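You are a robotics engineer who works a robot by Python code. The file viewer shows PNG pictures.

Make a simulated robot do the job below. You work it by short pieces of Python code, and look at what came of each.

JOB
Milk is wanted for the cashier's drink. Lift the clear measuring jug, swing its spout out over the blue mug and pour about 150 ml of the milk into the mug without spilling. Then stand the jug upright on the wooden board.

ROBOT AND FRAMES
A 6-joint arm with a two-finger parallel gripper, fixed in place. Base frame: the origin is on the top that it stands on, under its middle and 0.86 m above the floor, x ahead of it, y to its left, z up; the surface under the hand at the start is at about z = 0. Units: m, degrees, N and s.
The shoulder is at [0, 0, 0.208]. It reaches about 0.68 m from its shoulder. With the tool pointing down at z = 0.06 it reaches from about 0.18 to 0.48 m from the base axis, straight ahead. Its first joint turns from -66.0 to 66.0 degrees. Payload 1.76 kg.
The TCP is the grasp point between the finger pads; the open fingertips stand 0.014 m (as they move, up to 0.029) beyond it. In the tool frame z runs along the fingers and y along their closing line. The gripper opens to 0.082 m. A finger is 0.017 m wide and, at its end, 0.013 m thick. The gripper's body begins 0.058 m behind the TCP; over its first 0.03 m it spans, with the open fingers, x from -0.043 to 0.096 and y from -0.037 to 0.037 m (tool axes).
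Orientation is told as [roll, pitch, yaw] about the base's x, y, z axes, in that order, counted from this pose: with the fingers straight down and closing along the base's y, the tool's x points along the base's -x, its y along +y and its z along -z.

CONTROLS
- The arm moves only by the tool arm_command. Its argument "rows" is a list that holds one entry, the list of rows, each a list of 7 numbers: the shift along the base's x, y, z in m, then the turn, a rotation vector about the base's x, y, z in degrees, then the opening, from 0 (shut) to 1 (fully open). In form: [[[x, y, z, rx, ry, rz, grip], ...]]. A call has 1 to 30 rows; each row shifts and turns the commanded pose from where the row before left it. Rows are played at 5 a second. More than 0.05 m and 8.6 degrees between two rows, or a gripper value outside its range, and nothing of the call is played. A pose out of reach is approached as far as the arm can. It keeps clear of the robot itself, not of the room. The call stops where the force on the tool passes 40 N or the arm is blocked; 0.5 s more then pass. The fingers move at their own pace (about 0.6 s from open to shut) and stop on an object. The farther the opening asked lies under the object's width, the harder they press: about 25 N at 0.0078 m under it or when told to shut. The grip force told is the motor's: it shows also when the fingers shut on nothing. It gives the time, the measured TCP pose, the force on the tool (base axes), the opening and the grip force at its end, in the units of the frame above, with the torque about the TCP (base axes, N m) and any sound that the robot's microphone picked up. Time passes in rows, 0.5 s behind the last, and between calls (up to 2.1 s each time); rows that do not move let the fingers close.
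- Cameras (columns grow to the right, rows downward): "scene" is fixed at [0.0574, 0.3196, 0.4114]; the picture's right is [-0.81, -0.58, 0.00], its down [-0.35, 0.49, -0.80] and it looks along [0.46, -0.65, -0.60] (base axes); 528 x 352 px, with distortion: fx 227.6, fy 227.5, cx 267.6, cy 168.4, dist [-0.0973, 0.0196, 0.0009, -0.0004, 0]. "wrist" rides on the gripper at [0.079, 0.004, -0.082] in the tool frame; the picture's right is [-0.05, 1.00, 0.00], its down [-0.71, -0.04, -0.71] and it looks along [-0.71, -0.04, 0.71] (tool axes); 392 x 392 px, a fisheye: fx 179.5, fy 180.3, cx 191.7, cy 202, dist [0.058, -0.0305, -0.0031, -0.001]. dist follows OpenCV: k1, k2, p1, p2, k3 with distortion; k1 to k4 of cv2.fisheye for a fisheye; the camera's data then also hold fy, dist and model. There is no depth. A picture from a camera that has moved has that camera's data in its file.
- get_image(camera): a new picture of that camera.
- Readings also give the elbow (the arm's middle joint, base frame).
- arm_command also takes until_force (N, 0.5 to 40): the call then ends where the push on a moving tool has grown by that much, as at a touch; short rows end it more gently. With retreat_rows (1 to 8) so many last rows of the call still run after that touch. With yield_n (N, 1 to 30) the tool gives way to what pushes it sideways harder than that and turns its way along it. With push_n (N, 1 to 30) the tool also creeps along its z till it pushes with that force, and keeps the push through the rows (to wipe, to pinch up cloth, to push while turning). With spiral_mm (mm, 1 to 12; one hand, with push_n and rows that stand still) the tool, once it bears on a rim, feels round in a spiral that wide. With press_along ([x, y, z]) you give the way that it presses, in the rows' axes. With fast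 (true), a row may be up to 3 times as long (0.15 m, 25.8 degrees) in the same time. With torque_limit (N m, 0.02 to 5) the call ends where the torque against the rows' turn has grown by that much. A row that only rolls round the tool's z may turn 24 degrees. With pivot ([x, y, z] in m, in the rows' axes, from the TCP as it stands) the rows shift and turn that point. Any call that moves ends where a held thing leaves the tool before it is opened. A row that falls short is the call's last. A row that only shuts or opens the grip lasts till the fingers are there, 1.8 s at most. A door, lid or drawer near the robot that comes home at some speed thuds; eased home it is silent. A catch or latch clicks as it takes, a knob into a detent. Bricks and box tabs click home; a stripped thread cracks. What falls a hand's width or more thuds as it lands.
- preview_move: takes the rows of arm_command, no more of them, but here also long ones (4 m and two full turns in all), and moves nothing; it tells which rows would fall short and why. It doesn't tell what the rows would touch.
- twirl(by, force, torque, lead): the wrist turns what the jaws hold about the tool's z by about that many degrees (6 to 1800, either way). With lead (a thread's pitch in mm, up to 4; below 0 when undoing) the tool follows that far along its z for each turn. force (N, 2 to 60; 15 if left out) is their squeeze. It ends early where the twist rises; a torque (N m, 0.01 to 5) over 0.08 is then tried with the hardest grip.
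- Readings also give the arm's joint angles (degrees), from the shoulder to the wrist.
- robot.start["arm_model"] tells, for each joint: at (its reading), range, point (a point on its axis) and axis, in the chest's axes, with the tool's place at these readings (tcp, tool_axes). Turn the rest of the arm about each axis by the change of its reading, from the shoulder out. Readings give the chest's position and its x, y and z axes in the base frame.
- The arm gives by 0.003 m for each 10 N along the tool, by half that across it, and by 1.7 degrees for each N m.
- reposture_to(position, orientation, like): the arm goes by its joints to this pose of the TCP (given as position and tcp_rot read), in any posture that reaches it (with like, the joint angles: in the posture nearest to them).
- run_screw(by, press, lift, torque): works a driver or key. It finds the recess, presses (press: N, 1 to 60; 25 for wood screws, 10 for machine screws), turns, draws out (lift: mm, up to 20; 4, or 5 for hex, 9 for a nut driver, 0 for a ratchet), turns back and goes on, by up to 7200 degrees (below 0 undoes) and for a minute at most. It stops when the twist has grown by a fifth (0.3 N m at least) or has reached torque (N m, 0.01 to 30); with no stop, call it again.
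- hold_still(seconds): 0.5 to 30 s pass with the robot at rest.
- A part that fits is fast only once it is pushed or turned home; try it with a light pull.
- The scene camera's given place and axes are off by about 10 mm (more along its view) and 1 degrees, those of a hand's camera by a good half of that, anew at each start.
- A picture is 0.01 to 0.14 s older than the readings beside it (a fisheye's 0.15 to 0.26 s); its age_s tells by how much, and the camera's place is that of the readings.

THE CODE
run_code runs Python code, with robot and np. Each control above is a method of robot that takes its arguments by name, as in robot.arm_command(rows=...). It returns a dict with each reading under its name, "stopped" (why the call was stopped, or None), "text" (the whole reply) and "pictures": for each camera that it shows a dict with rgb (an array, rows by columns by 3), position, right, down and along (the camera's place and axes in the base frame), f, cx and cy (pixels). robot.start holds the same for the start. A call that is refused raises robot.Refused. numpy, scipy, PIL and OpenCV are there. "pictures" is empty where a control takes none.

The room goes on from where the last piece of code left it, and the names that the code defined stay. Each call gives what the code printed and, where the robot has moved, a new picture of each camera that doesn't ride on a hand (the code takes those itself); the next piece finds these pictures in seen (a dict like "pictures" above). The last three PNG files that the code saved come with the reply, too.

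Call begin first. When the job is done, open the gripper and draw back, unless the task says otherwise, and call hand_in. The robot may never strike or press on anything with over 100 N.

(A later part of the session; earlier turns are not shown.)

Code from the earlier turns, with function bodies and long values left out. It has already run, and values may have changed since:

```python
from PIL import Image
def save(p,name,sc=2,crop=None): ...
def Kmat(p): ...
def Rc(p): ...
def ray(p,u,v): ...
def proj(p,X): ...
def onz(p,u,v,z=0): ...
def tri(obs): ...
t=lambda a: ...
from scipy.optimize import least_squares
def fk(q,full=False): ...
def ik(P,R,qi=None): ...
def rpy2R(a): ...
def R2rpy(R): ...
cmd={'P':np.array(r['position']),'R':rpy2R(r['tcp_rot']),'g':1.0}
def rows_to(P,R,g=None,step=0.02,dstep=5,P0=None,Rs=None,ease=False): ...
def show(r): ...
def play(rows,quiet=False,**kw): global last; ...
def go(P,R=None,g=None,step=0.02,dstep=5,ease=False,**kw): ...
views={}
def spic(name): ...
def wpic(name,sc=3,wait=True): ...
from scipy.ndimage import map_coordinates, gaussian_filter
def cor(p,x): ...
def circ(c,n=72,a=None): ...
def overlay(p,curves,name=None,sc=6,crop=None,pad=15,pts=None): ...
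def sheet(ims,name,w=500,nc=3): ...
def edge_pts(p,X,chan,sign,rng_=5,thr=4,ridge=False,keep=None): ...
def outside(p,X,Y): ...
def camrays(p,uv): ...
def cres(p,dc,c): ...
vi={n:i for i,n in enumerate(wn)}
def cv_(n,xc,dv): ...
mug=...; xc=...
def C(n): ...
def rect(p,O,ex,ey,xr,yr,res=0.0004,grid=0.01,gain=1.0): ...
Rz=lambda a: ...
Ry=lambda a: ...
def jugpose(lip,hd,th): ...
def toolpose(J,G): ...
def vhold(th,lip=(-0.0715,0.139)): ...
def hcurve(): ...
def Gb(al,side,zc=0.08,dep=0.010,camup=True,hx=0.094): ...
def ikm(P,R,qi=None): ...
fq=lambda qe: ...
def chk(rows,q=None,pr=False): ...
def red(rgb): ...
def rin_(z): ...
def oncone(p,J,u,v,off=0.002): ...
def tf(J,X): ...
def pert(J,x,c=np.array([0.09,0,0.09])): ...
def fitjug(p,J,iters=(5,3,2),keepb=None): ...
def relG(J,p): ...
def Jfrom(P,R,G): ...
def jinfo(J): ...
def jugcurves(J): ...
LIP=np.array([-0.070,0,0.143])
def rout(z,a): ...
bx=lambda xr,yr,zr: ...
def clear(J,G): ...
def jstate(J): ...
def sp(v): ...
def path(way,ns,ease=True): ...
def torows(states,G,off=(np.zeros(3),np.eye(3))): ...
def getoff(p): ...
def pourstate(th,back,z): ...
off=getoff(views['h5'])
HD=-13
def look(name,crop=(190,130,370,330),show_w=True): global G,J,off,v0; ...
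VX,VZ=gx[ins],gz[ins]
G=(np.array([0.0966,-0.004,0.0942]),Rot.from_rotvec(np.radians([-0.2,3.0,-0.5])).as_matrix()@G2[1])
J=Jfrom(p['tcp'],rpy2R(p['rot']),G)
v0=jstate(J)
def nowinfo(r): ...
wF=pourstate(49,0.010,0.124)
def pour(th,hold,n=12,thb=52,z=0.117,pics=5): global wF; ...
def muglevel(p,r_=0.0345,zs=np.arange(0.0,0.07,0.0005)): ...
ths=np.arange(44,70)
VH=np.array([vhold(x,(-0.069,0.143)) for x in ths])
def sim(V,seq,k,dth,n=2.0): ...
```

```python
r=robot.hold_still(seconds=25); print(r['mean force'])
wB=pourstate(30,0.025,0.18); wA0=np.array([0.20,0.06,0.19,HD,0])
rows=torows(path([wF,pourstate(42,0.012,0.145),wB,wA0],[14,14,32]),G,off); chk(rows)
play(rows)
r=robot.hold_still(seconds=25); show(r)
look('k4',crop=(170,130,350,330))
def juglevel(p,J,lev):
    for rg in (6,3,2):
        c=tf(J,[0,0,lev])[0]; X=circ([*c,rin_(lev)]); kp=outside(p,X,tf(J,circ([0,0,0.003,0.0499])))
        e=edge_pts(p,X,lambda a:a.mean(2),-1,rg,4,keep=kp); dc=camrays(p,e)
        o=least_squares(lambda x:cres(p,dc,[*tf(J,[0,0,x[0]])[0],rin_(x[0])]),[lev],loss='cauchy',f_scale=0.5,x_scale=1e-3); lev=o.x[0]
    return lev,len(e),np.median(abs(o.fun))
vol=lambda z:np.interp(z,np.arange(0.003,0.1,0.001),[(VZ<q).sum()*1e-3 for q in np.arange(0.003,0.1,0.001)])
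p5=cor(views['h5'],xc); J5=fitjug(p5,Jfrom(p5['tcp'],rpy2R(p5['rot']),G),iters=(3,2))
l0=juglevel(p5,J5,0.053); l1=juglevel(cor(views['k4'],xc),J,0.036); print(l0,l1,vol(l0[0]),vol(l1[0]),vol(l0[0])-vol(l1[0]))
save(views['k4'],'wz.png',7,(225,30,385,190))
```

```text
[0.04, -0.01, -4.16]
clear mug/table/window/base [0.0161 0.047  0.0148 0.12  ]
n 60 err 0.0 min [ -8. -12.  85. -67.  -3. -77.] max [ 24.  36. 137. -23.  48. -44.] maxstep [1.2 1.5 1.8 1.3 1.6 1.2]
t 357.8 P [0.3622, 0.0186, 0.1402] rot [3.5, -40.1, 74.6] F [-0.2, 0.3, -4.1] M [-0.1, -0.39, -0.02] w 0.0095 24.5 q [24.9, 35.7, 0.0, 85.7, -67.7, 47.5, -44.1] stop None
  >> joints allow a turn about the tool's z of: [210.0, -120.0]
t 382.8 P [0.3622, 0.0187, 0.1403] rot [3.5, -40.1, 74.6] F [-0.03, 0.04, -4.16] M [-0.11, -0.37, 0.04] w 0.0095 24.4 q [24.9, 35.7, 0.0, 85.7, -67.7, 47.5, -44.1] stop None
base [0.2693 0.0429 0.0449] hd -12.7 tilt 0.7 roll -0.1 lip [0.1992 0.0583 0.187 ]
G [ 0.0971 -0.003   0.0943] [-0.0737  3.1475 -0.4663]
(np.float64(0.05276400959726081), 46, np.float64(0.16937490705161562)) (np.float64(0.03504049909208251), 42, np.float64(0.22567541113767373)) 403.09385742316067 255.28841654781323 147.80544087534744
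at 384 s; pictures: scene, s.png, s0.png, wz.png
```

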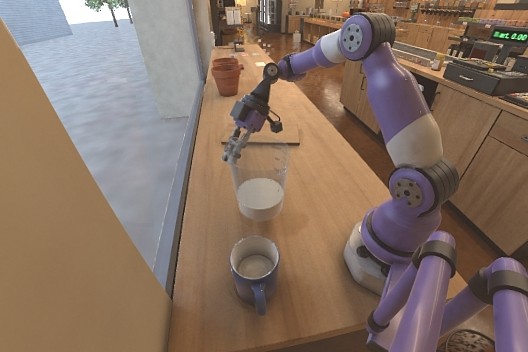

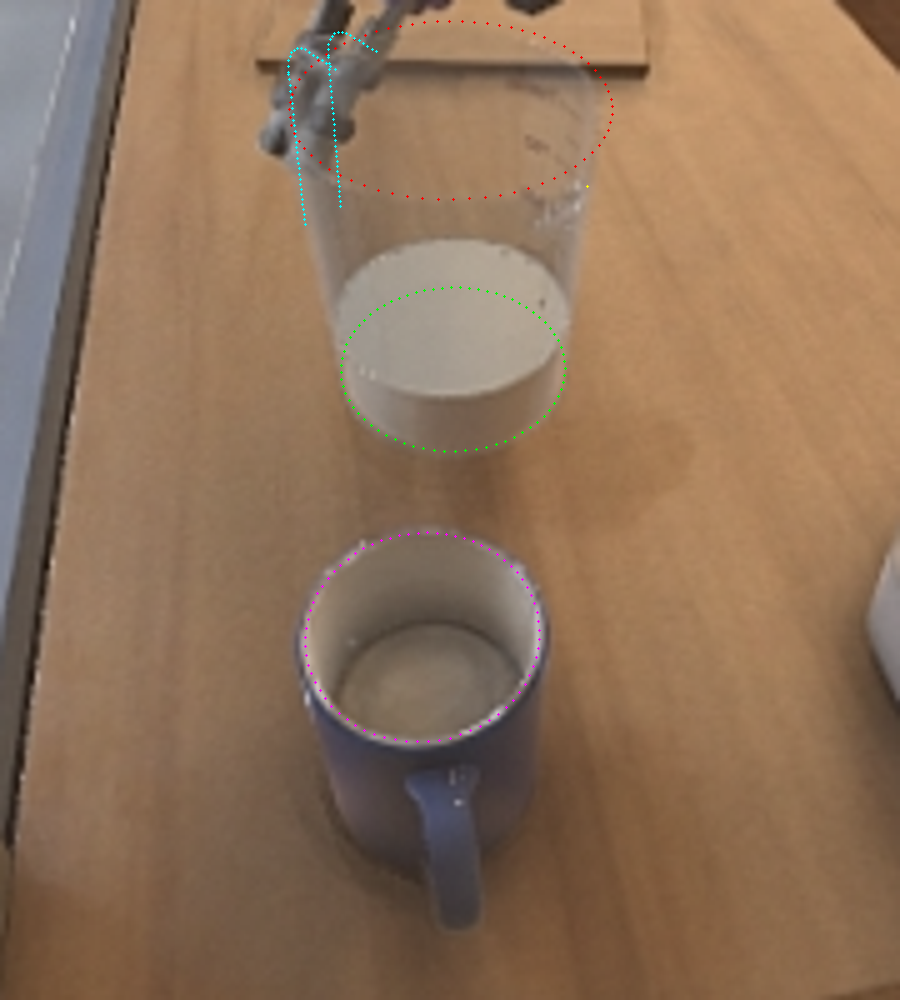

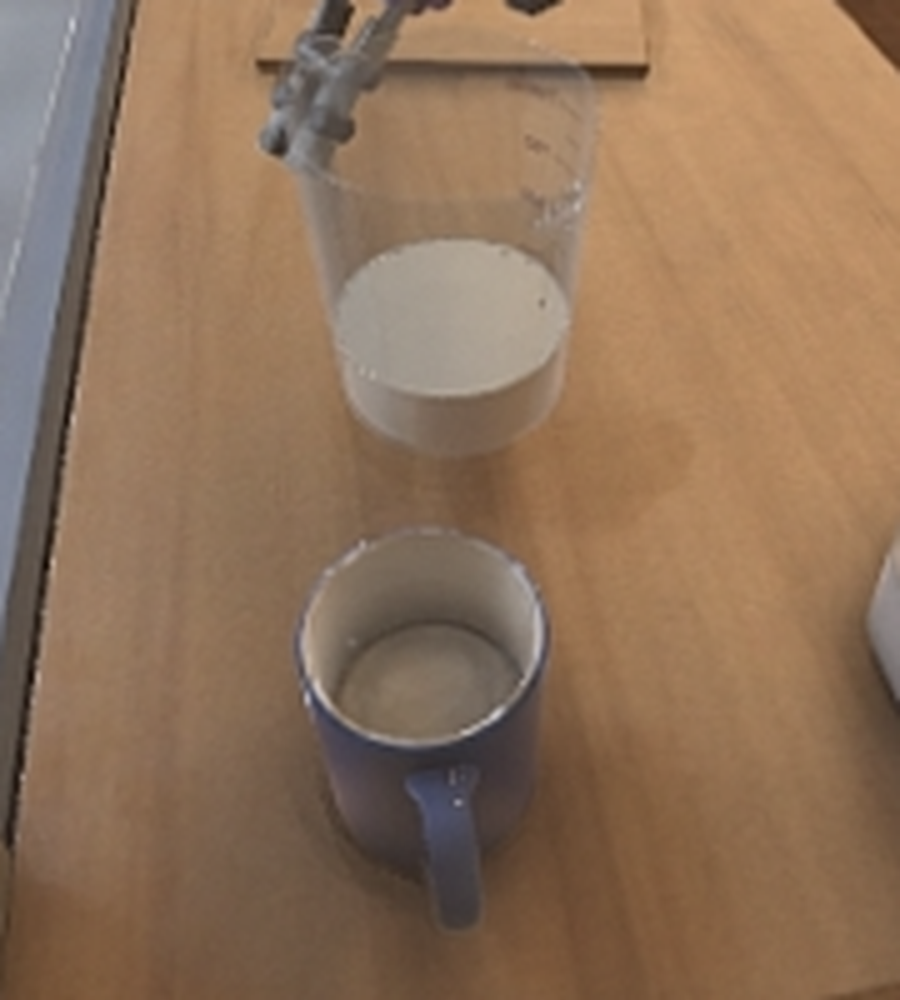

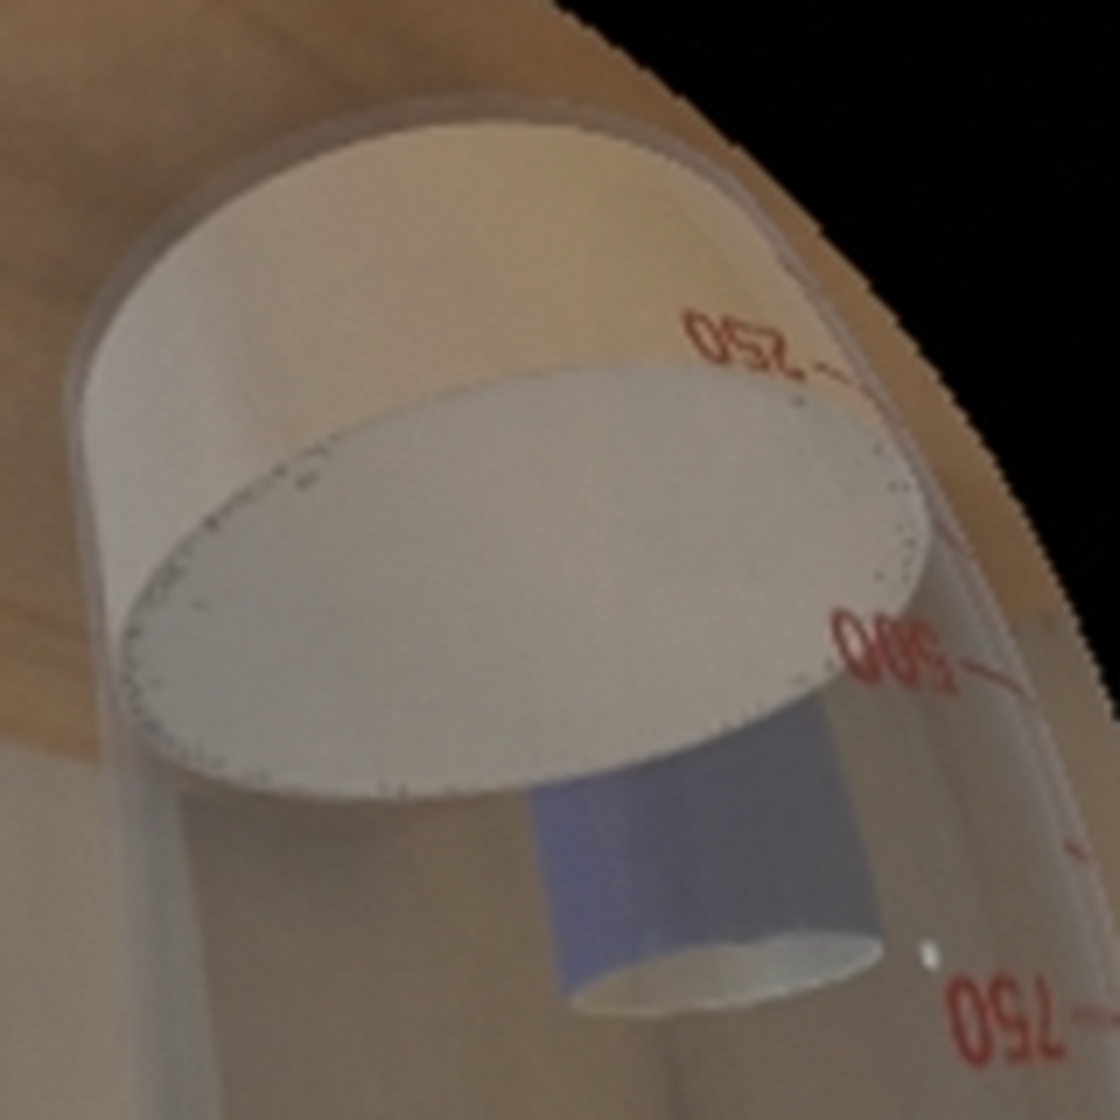

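```python
def cstate(c,hd,th=0): return np.r_[np.array(c)+Rz(hd)@Ry(-th)@LIP,hd,th]
def cpath(way,n):
    way=np.array(way,float); d=np.r_[0,np.cumsum(np.linalg.norm(np.diff(way,axis=0)*[1,1,1,0.002],axis=1))]
    from scipy.interpolate import PchipInterpolator
    f=PchipInterpolator(d/d[-1],way); u=(1-np.cos(np.pi*np.arange(1,n+1)/n))/2
    return [cstate(x[:3],x[3]) for x in f(u)]
c0=np.r_[J[0],v0[3]]; c1=[0.33,-0.10,0.055,-75]; c2=[0.50,-0.292,0.05,-138]
rows=torows(cpath([c0,c1],30)+cpath([c1,c2],30),G,off)
if chk(rows)<1e-3:
    play(rows)
    look('k5',crop=(190,60,370,220))
    save(views['sk5'],'s0.png',3)
```

```text
clear mug/table/window/base [0.0661 0.0449 0.1003 0.1208]
n 60 err 0.0 min [ 24.  25.  61. -68.  24. -42.] max [51. 47. 99.  6. 48.  8.] maxstep [1.5 1.4 2.3 2.8 0.9 2.3]
t 397.3 P [0.4259, -0.354, 0.1434] rot [3.2, -39.8, -50.8] F [1.2, 1.2, -4.1] M [-0.24, 0.3, 0.01] w 0.0095 24.7 q [37.3, 46.8, 0.0, 61.6, 6.5, 31.8, 7.0] stop None
  >> joints allow a turn about the tool's z of: [160.0, -180.0]
base [ 0.4988 -0.2912  0.0485] hd -138.0 tilt 0.7 roll 0.2 lip [ 0.5524 -0.2436  0.1907]
G [ 0.0973 -0.0027  0.0938] [-0.0242  2.9027 -0.7658]
at 399 s; pictures: scene, w.png, s.png, s0.png
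```

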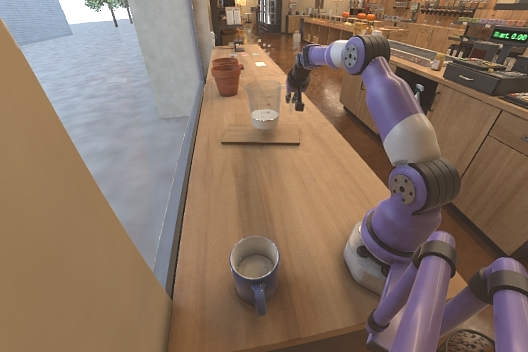

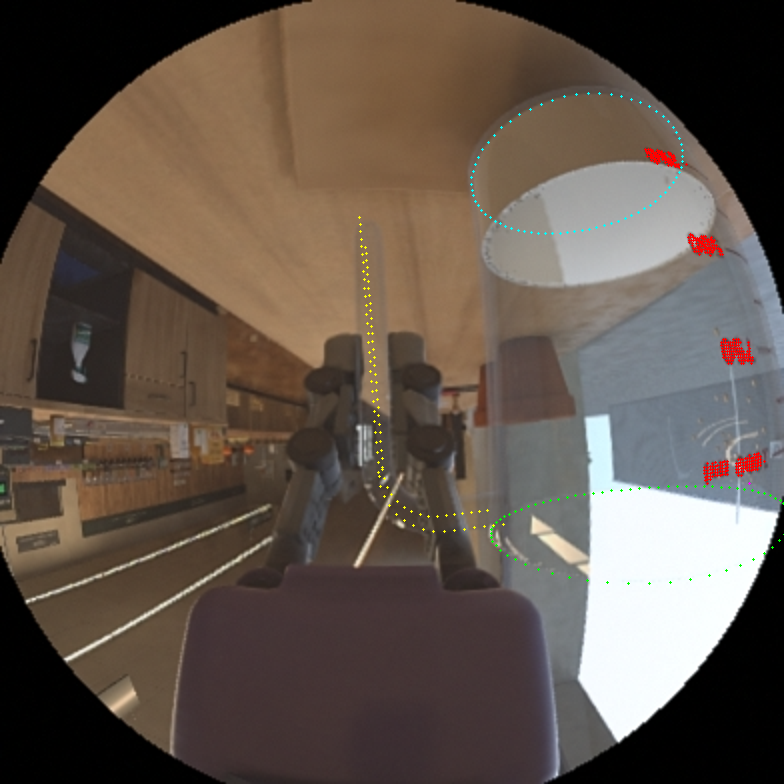

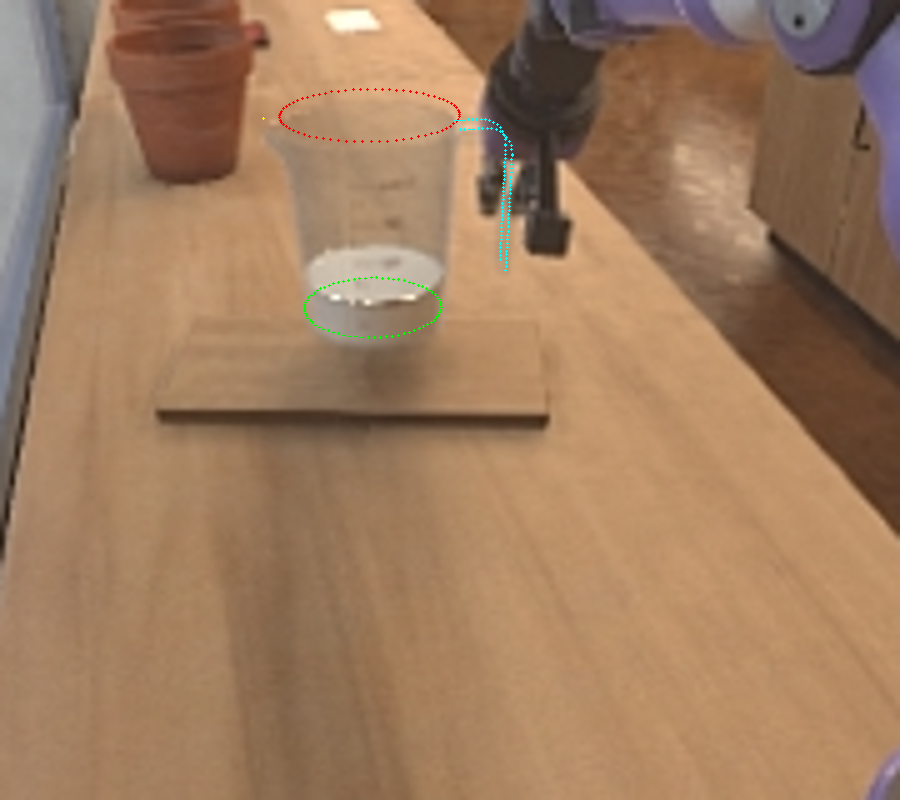

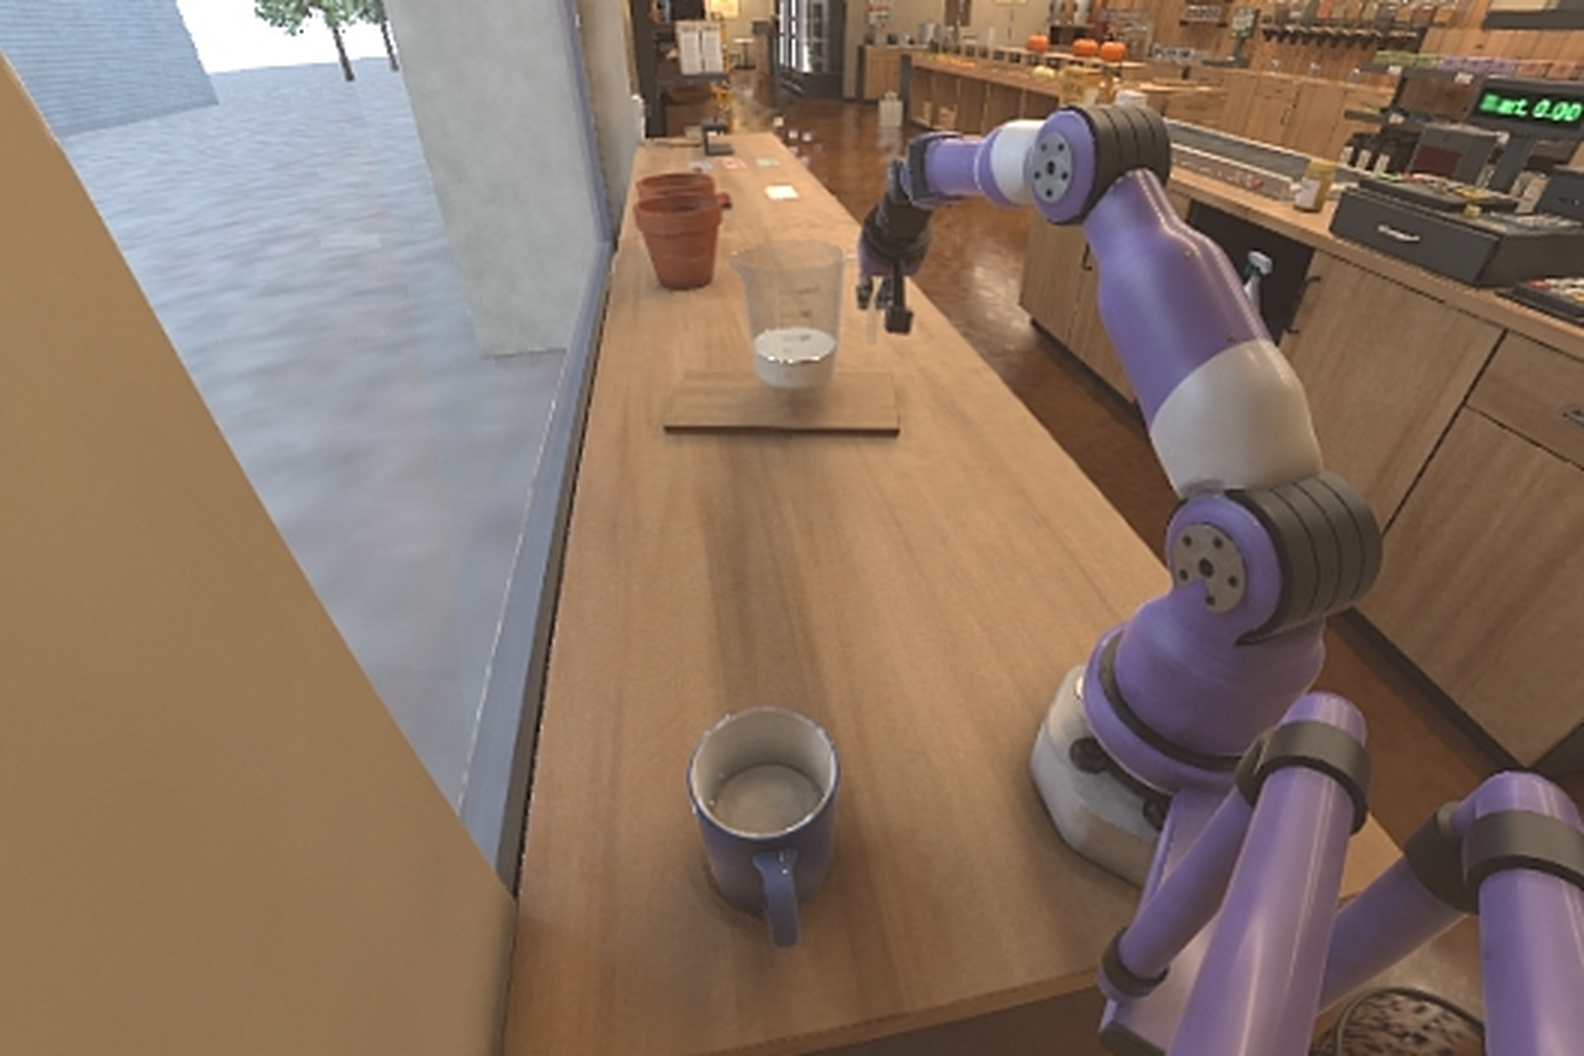

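```python
rows=torows(path([v0,cstate([0.502,-0.290,0.020],-138,0.3)],[14]),G,off)
play(rows)
r=play([[0,0,-0.001,0,0,0,0]]*16,until_force=2.5)
r=robot.hold_still(seconds=3);show(r)
print(jinfo(Jfrom(np.array(r['position']),rpy2R(r['tcp_rot']),G)))
look('k6',crop=(210,70,330,170))
```

```text
clear mug/table/window/base [0.3884 0.0197 0.1839 0.3094]
t 401.8 P [0.4275, -0.3538, 0.1146] rot [3.6, -40.4, -51.1] F [-0.3, -0.4, -3.9] M [-0.25, 0.25, -0.01] w 0.0095 24.4 q [37.1, 49.2, 0.0, 64.4, 6.0, 26.1, 8.0] stop None
  >> joints allow a turn about the tool's z of: [160.0, -180.0]
t 403.8 P [0.4267, -0.3521, 0.1093] rot [3.9, -40.3, -51.2] F [0.4, -0.4, -2.9] M [-0.2, 0.18, 0.01] w 0.0095 24.4 q [37.4, 49.5, 0.0, 65.0, 5.6, 25.1, 8.2] stop stopped in row 7: the force on the tool changed by as much as was asked; the commanded pose now lies on the row's line, as far along as the tool got
  >> joints allow a turn about the tool's z of: [160.0, -180.0]
  >> stopped in row 7: the force on the tool changed by as much as was asked; the commanded pose now lies on the row's line, as far along as the tool got
t 406.8 P [0.4267, -0.3521, 0.1093] rot [3.9, -40.3, -51.1] F [0.19, 0.16, -3.42] M [-0.16, 0.21, 0.02] w 0.0095 25.0 q [37.4, 49.5, 0.0, 65.0, 5.6, 25.1, 8.1] stop None
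base [ 0.5008 -0.2893  0.0153] hd -137.8 tilt 0.2 roll -0.3 lip [ 0.5524 -0.2414  0.1581]
base [ 0.5005 -0.292   0.015 ] hd -137.7 tilt 0.7 roll -0.2 lip [ 0.5533 -0.2434  0.1571]
G [ 0.0962 -0.0049  0.0931] [ 0.0827  3.4673 -0.8454]
at 408 s; pictures: scene, w.png, s.png, s0.png
```

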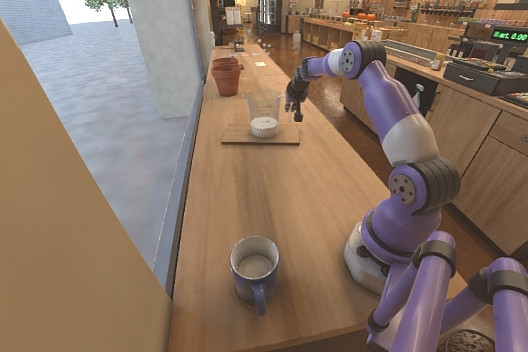

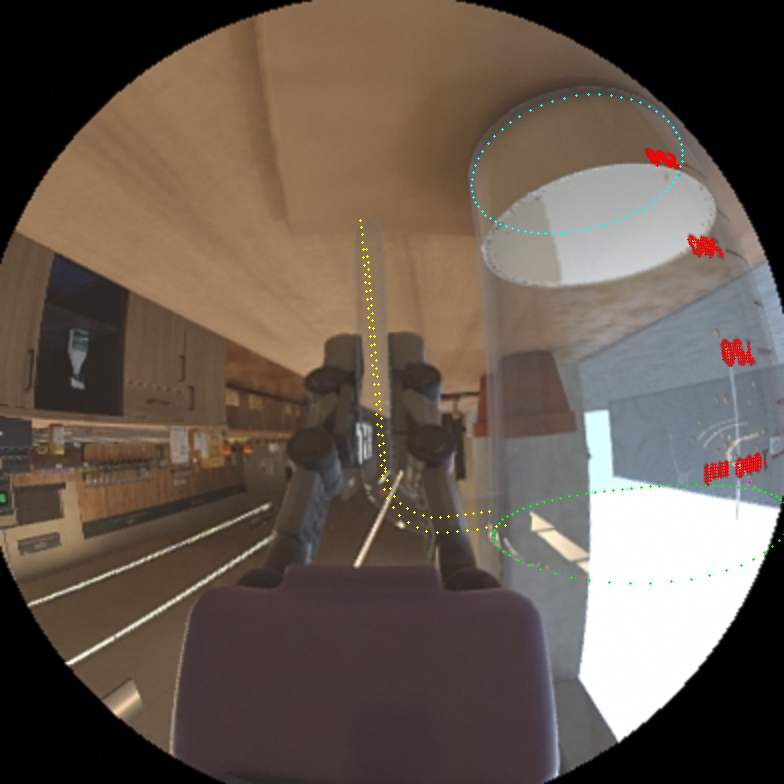

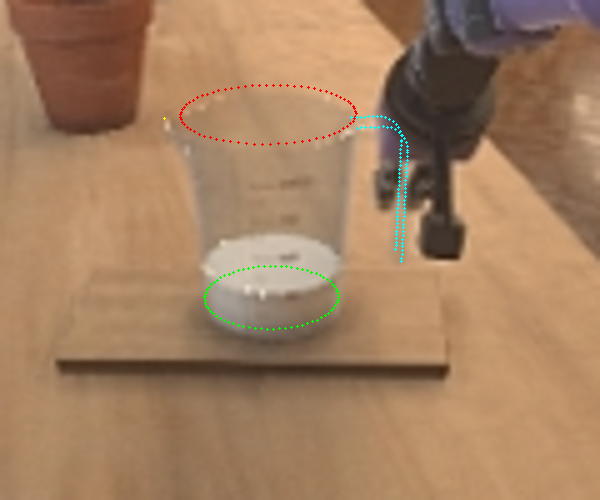

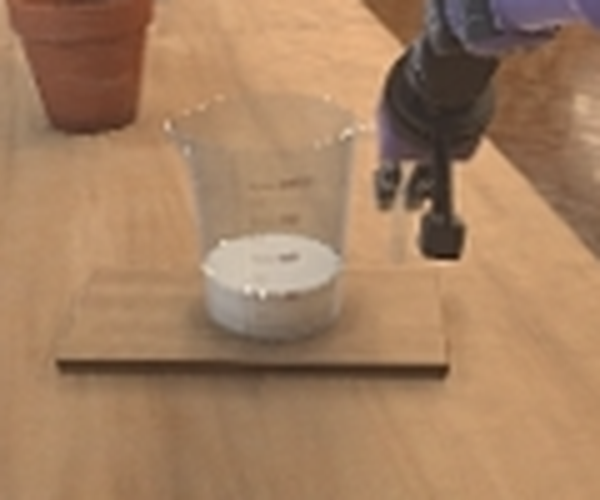

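```python
for i in range(6):
    play([[0,0,-0.0005,0,0,0,0]]*2,quiet=True)
    r=robot.hold_still(seconds=2); print(r['position'],r['tcp_rot'],r['mean force'],r['moment'])
    if r['mean force'][2]>-0.9: break
```

```text
[0.4267, -0.3521, 0.1093] [3.9, -40.3, -51.1] [0.04, 0.27, -3.43] [-0.19, 0.24, 0.02]
[0.4263, -0.3527, 0.1093] [4.1, -40.4, -51.4] [-0.79, -1.13, 2.37] [-0.09, 0.11, -0.03]
at 414 s; pictures: scene
```

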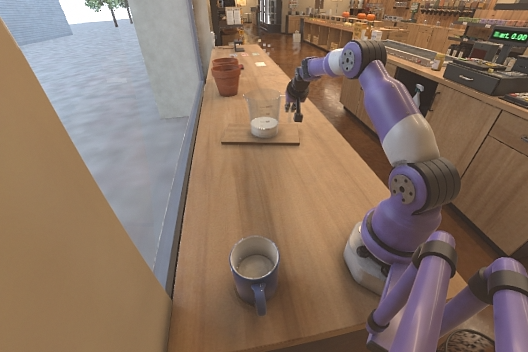

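```python
play([[0,0,0,0,0,0,g_] for g_ in [0.04,0.08,0.12,0.16,0.2,0.24,0.28,0.32,0.32,0.32,0.32,0.32]])
r=robot.hold_still(seconds=2);show(r)
p=wpic('r0',2)
```

```text
t 417.4 P [0.4263, -0.353, 0.1088] rot [4.0, -40.3, -51.5] F [0.09, 0.03, -0.38] M [0.01, 0.02, 0.0] w 0.026 0.1 q [37.3, 49.2, 0.0, 65.8, 5.6, 24.6, 8.4] stop None
  >> joints allow a turn about the tool's z of: [160.0, -180.0]
t 419.4 P [0.4263, -0.353, 0.1087] rot [4.0, -40.3, -51.5] F [0.1, -0.16, 0.06] M [-0.04, -0.01, 0.01] w 0.026 0.0 q [37.3, 49.2, 0.0, 65.8, 5.6, 24.6, 8.4] stop None
at 420 s; pictures: scene, r0.png
```

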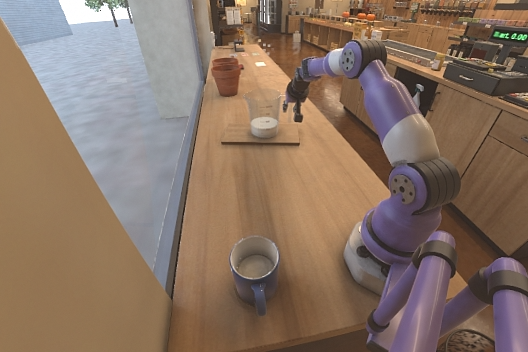

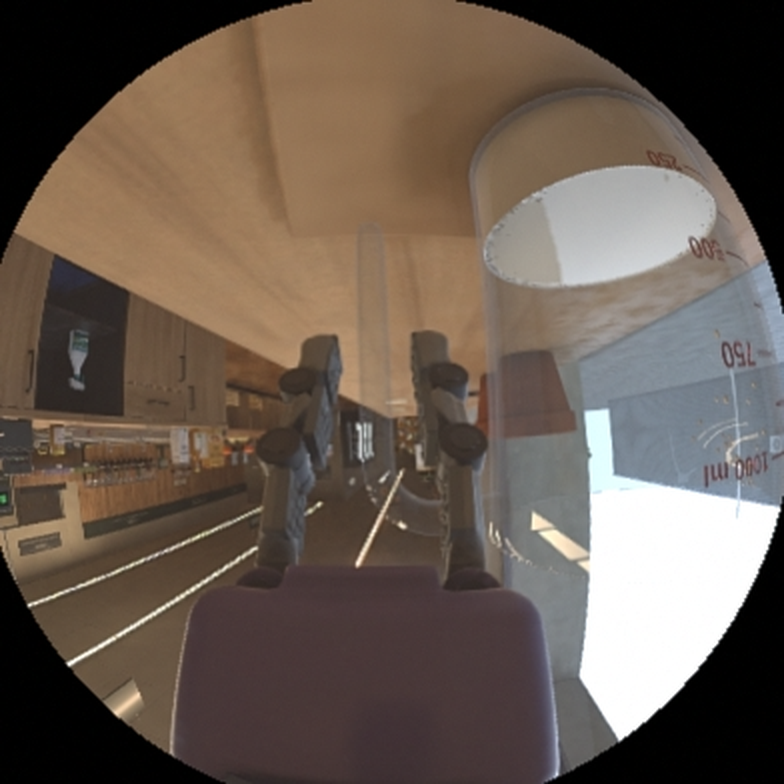

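```python
d=Rz(-138)@[0,-1,0]
rows=rows_to(cmd['P']+d*0.085,cmd['R'],step=0.004)
if chk(rows)<1e-3:
    r=play(rows,until_force=3)
    if not r['stopped']:
        go(cmd['P']+d*0.04+[0,0,0.02],step=0.01,quiet=True)
        play([[0,0,0,0,0,0,1.0]]*5)
    p=wpic('r1',3)
```

```text
n 22 err 0.0 min [34. 30. 67.  6. 10.  8.] max [ 37.  49. 100.   7.  24.  12.] maxstep [0.2 1.1 1.9 0.1 0.8 0.2]
t 424.8 P [0.3722, -0.288, 0.1087] rot [4.1, -40.5, -51.5] F [-0.5, -0.2, 0.1] M [0.0, 0.01, 0.03] w 0.026 0.2 q [34.2, 30.0, 0.0, 99.5, 7.2, 10.3, 11.8] stop None
  >> joints allow a turn about the tool's z of: [160.0, -180.0]
t 428.2 P [0.342, -0.2595, 0.1284] rot [4.2, -40.2, -51.4] F [0.03, 0.12, -0.04] M [0.02, 0.01, -0.01] w 0.0819 0.0 q [32.4, 19.2, 0.0, 110.9, 8.3, 10.0, 13.1] stop None
  >> joints allow a turn about the tool's z of: [160.0, -180.0]
at 429 s; pictures: scene, r1.png
```

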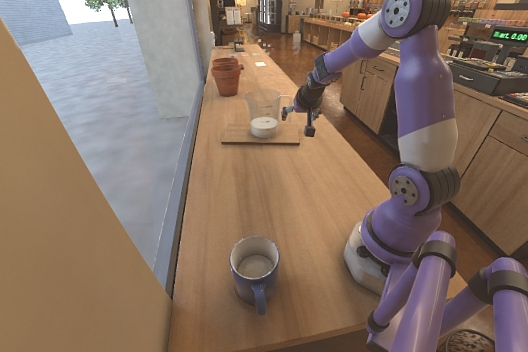

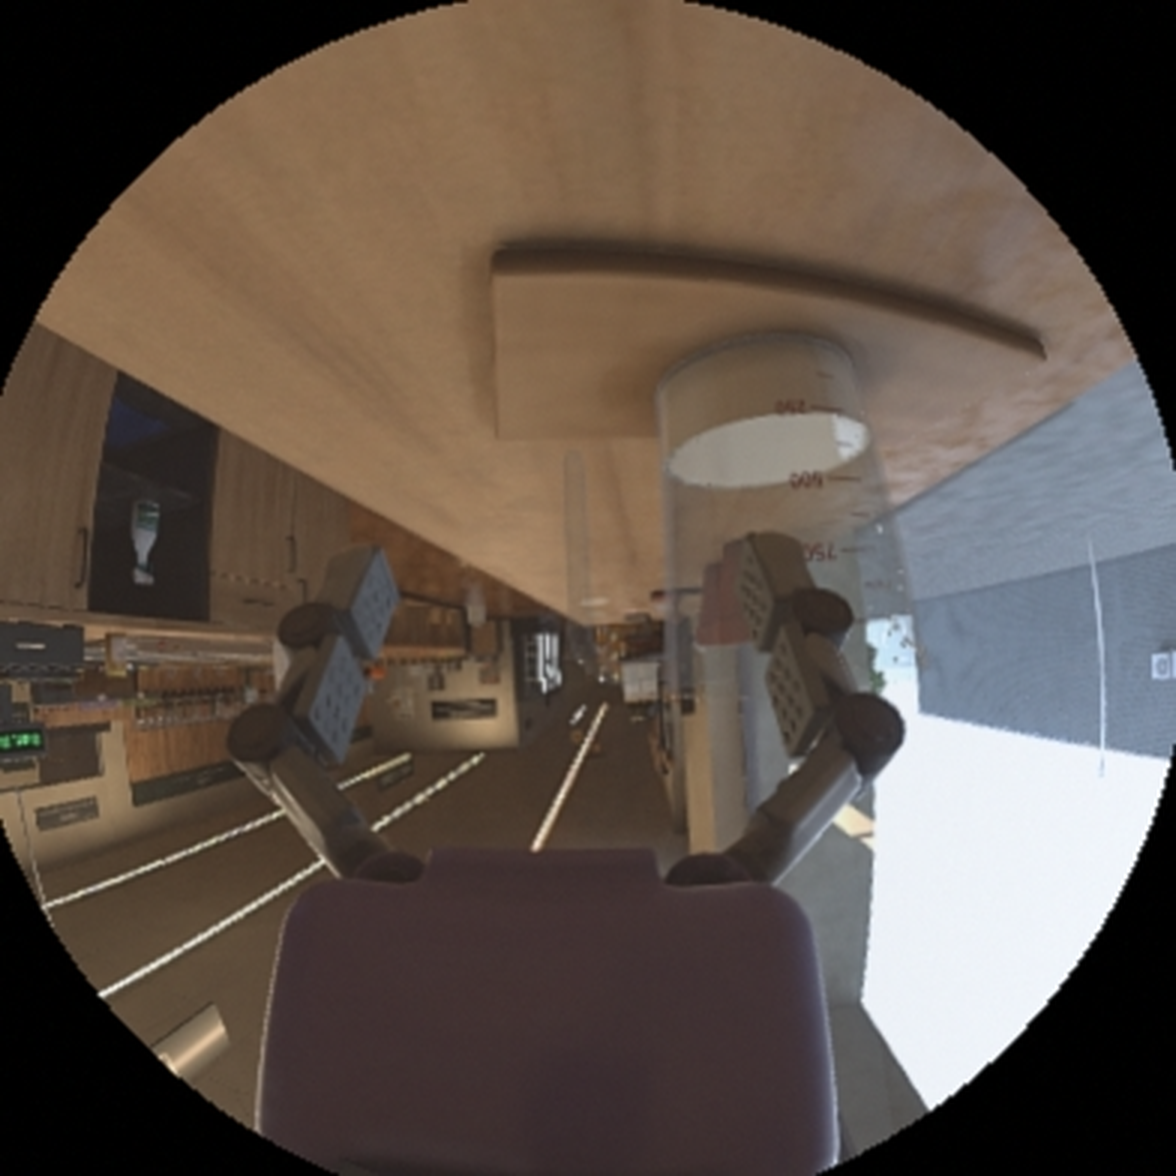

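```python
Pa=np.array([0.30,-0.20,0.24]);Ra=rpy2R([0,-10,-40]);Pb=np.array([0.27,0.0,0.24]);Rb=rpy2R([0,0,45]);Pc=np.array([0.215,0.19,0.19]);Rc_=rpy2R([0,0,70])
rows=rows_to(Pa,Ra)+rows_to(Pb,Rb,P0=Pa,Rs=Ra)+rows_to(Pc,Rc_,P0=Pb,Rs=Rb)
if chk(rows)<1e-3:
    play(rows); p=wpic('f0',3)
    pc=cor(p,xc); print(muglevel(pc)[0]); overlay(pc,[circ(mug),circ([mug[0],mug[1],0.0445,0.0345])],'f1.png',6,pad=45)
    go([0.289,-0.065,0.304],[0,0,0])
    p=wpic('f2',3)
```

```text
n 36 err 0.0 min [-41.  -4.  81.  -1.  20. -45.] max [ 33.  16. 109.   7.  83.  11.] maxstep [4.  2.3 5.8 1.1 9.6 2.7]
t 437.0 P [0.2129, 0.1906, 0.1916] rot [-0.2, 0.4, 69.9] F [-0.1, 1.1, 0.2] M [0.01, 0.01, -0.02] w 0.0819 0.0 q [-42.4, 4.0, 0.0, 103.3, 1.3, 72.9, -28.7] stop None
  >> joints allow a turn about the tool's z of: [200.0, -140.0]
0.043500000000000004
t 440.9 P [0.2863, -0.0647, 0.3046] rot [-0.1, 0.4, -0.2] F [0.4, 0.3, 0.4] M [0.03, 0.02, 0.01] w 0.0819 0.1 q [12.9, 7.0, 0.0, 73.4, -0.5, 99.9, -12.1] stop None
  >> joints allow a turn about the tool's z of: [180.0, -160.0]
at 441 s; pictures: scene, f0.png, f1.png, f2.png
```

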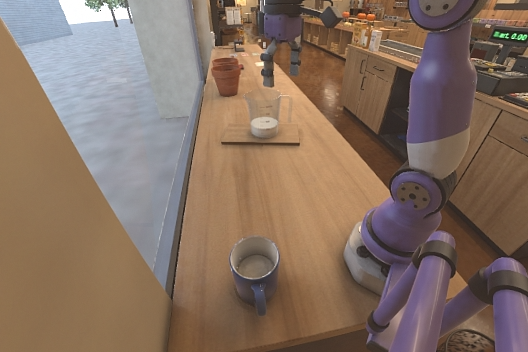

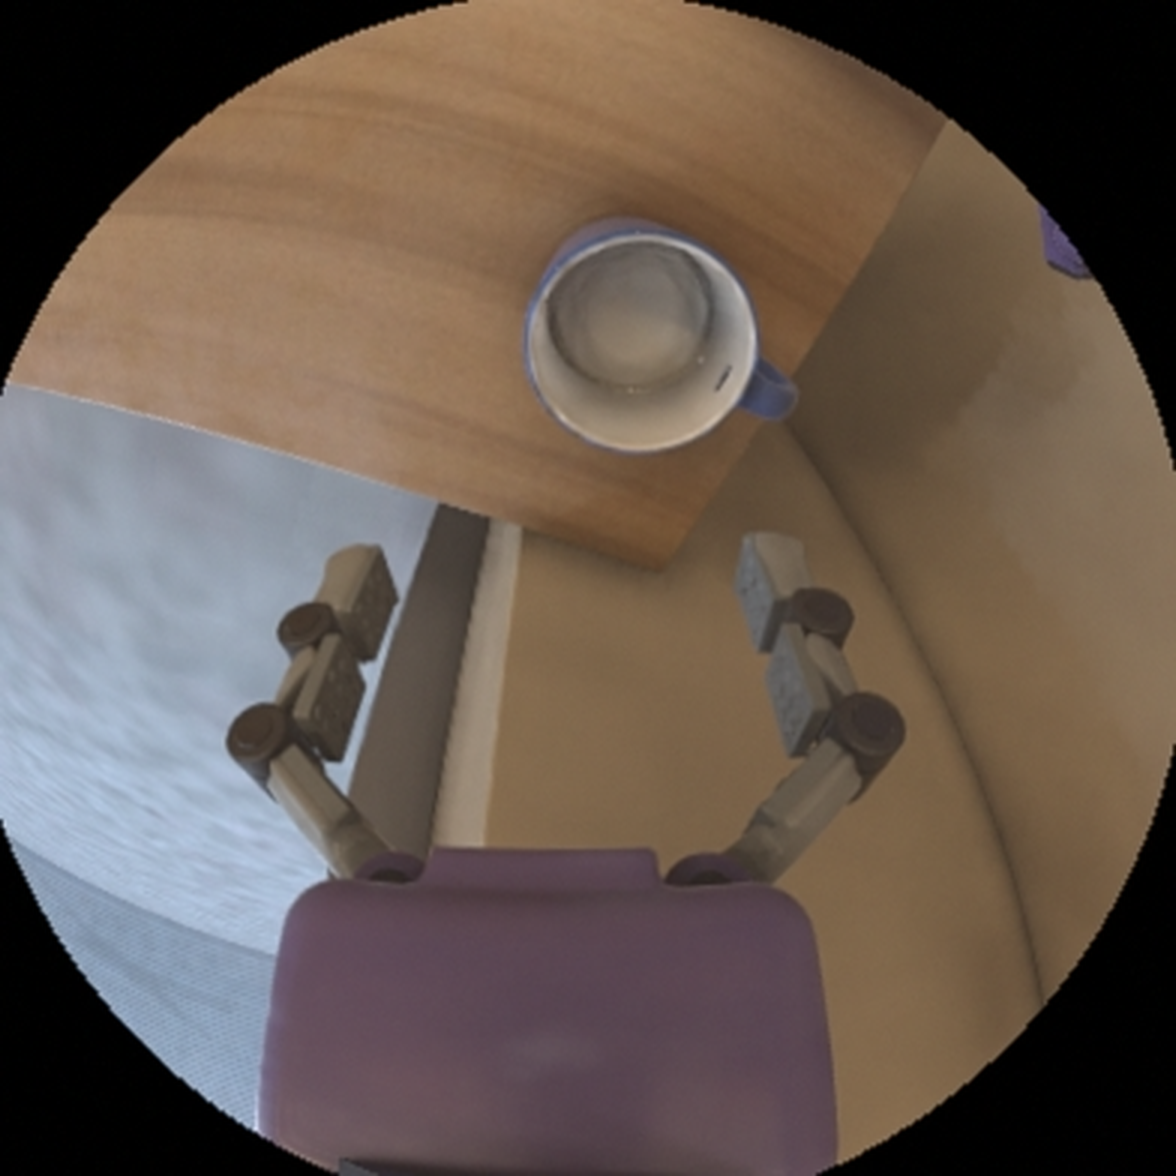

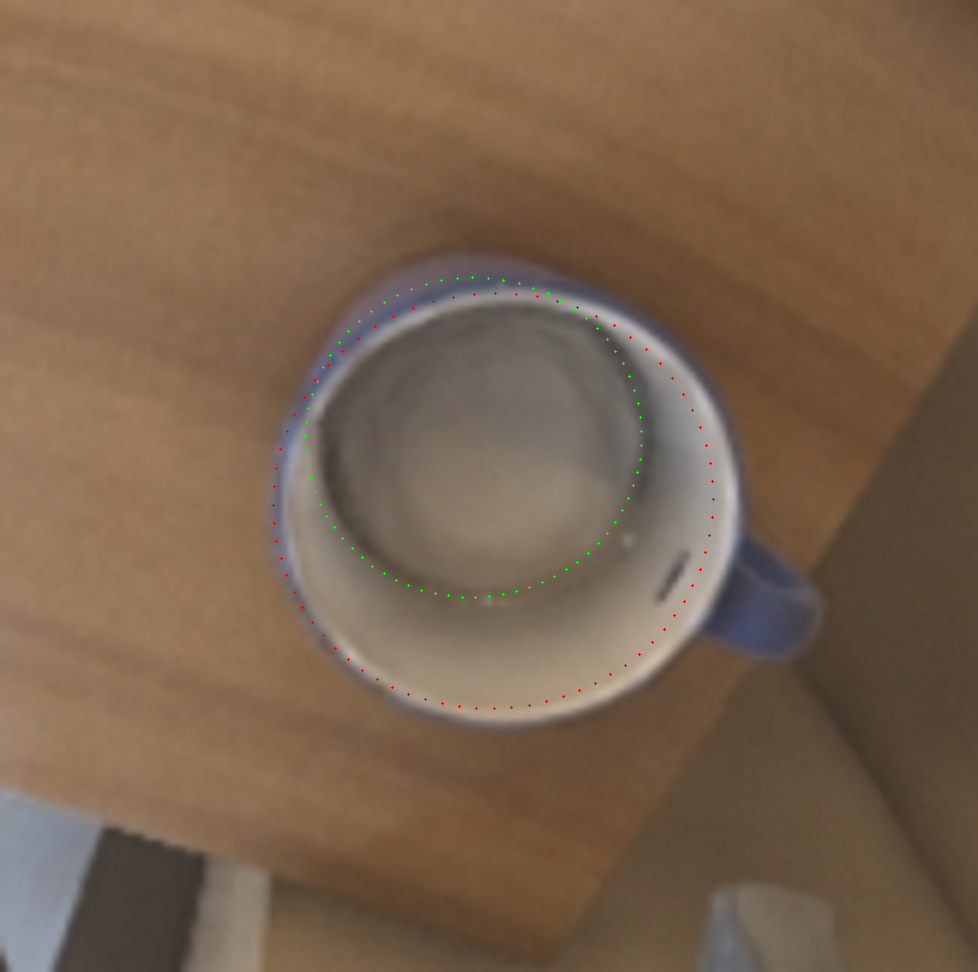

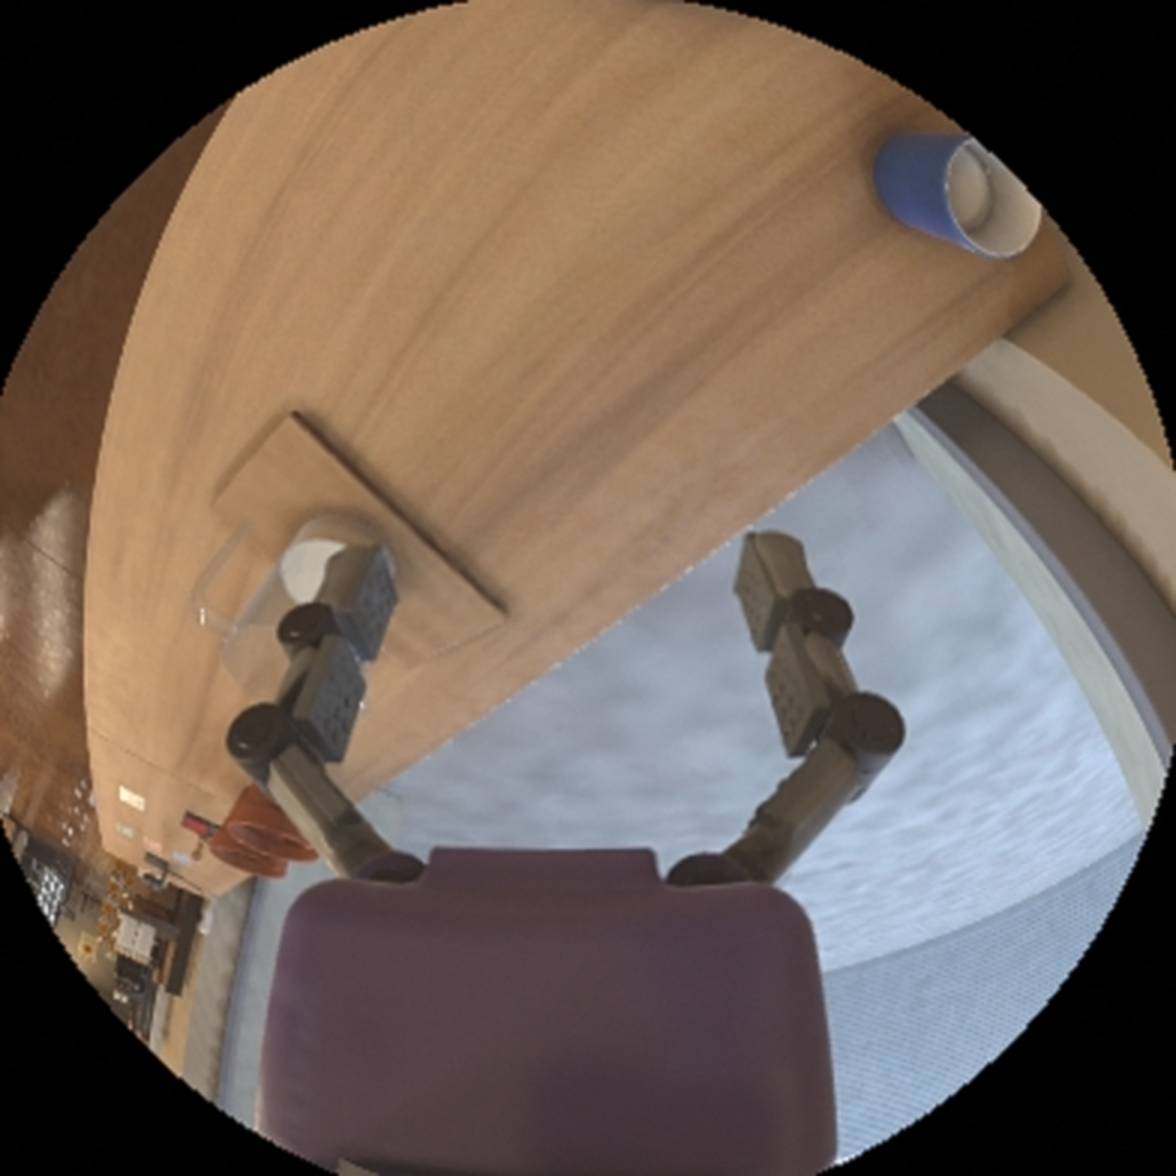

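Request:
hand_in()

```text
Handed in.
```

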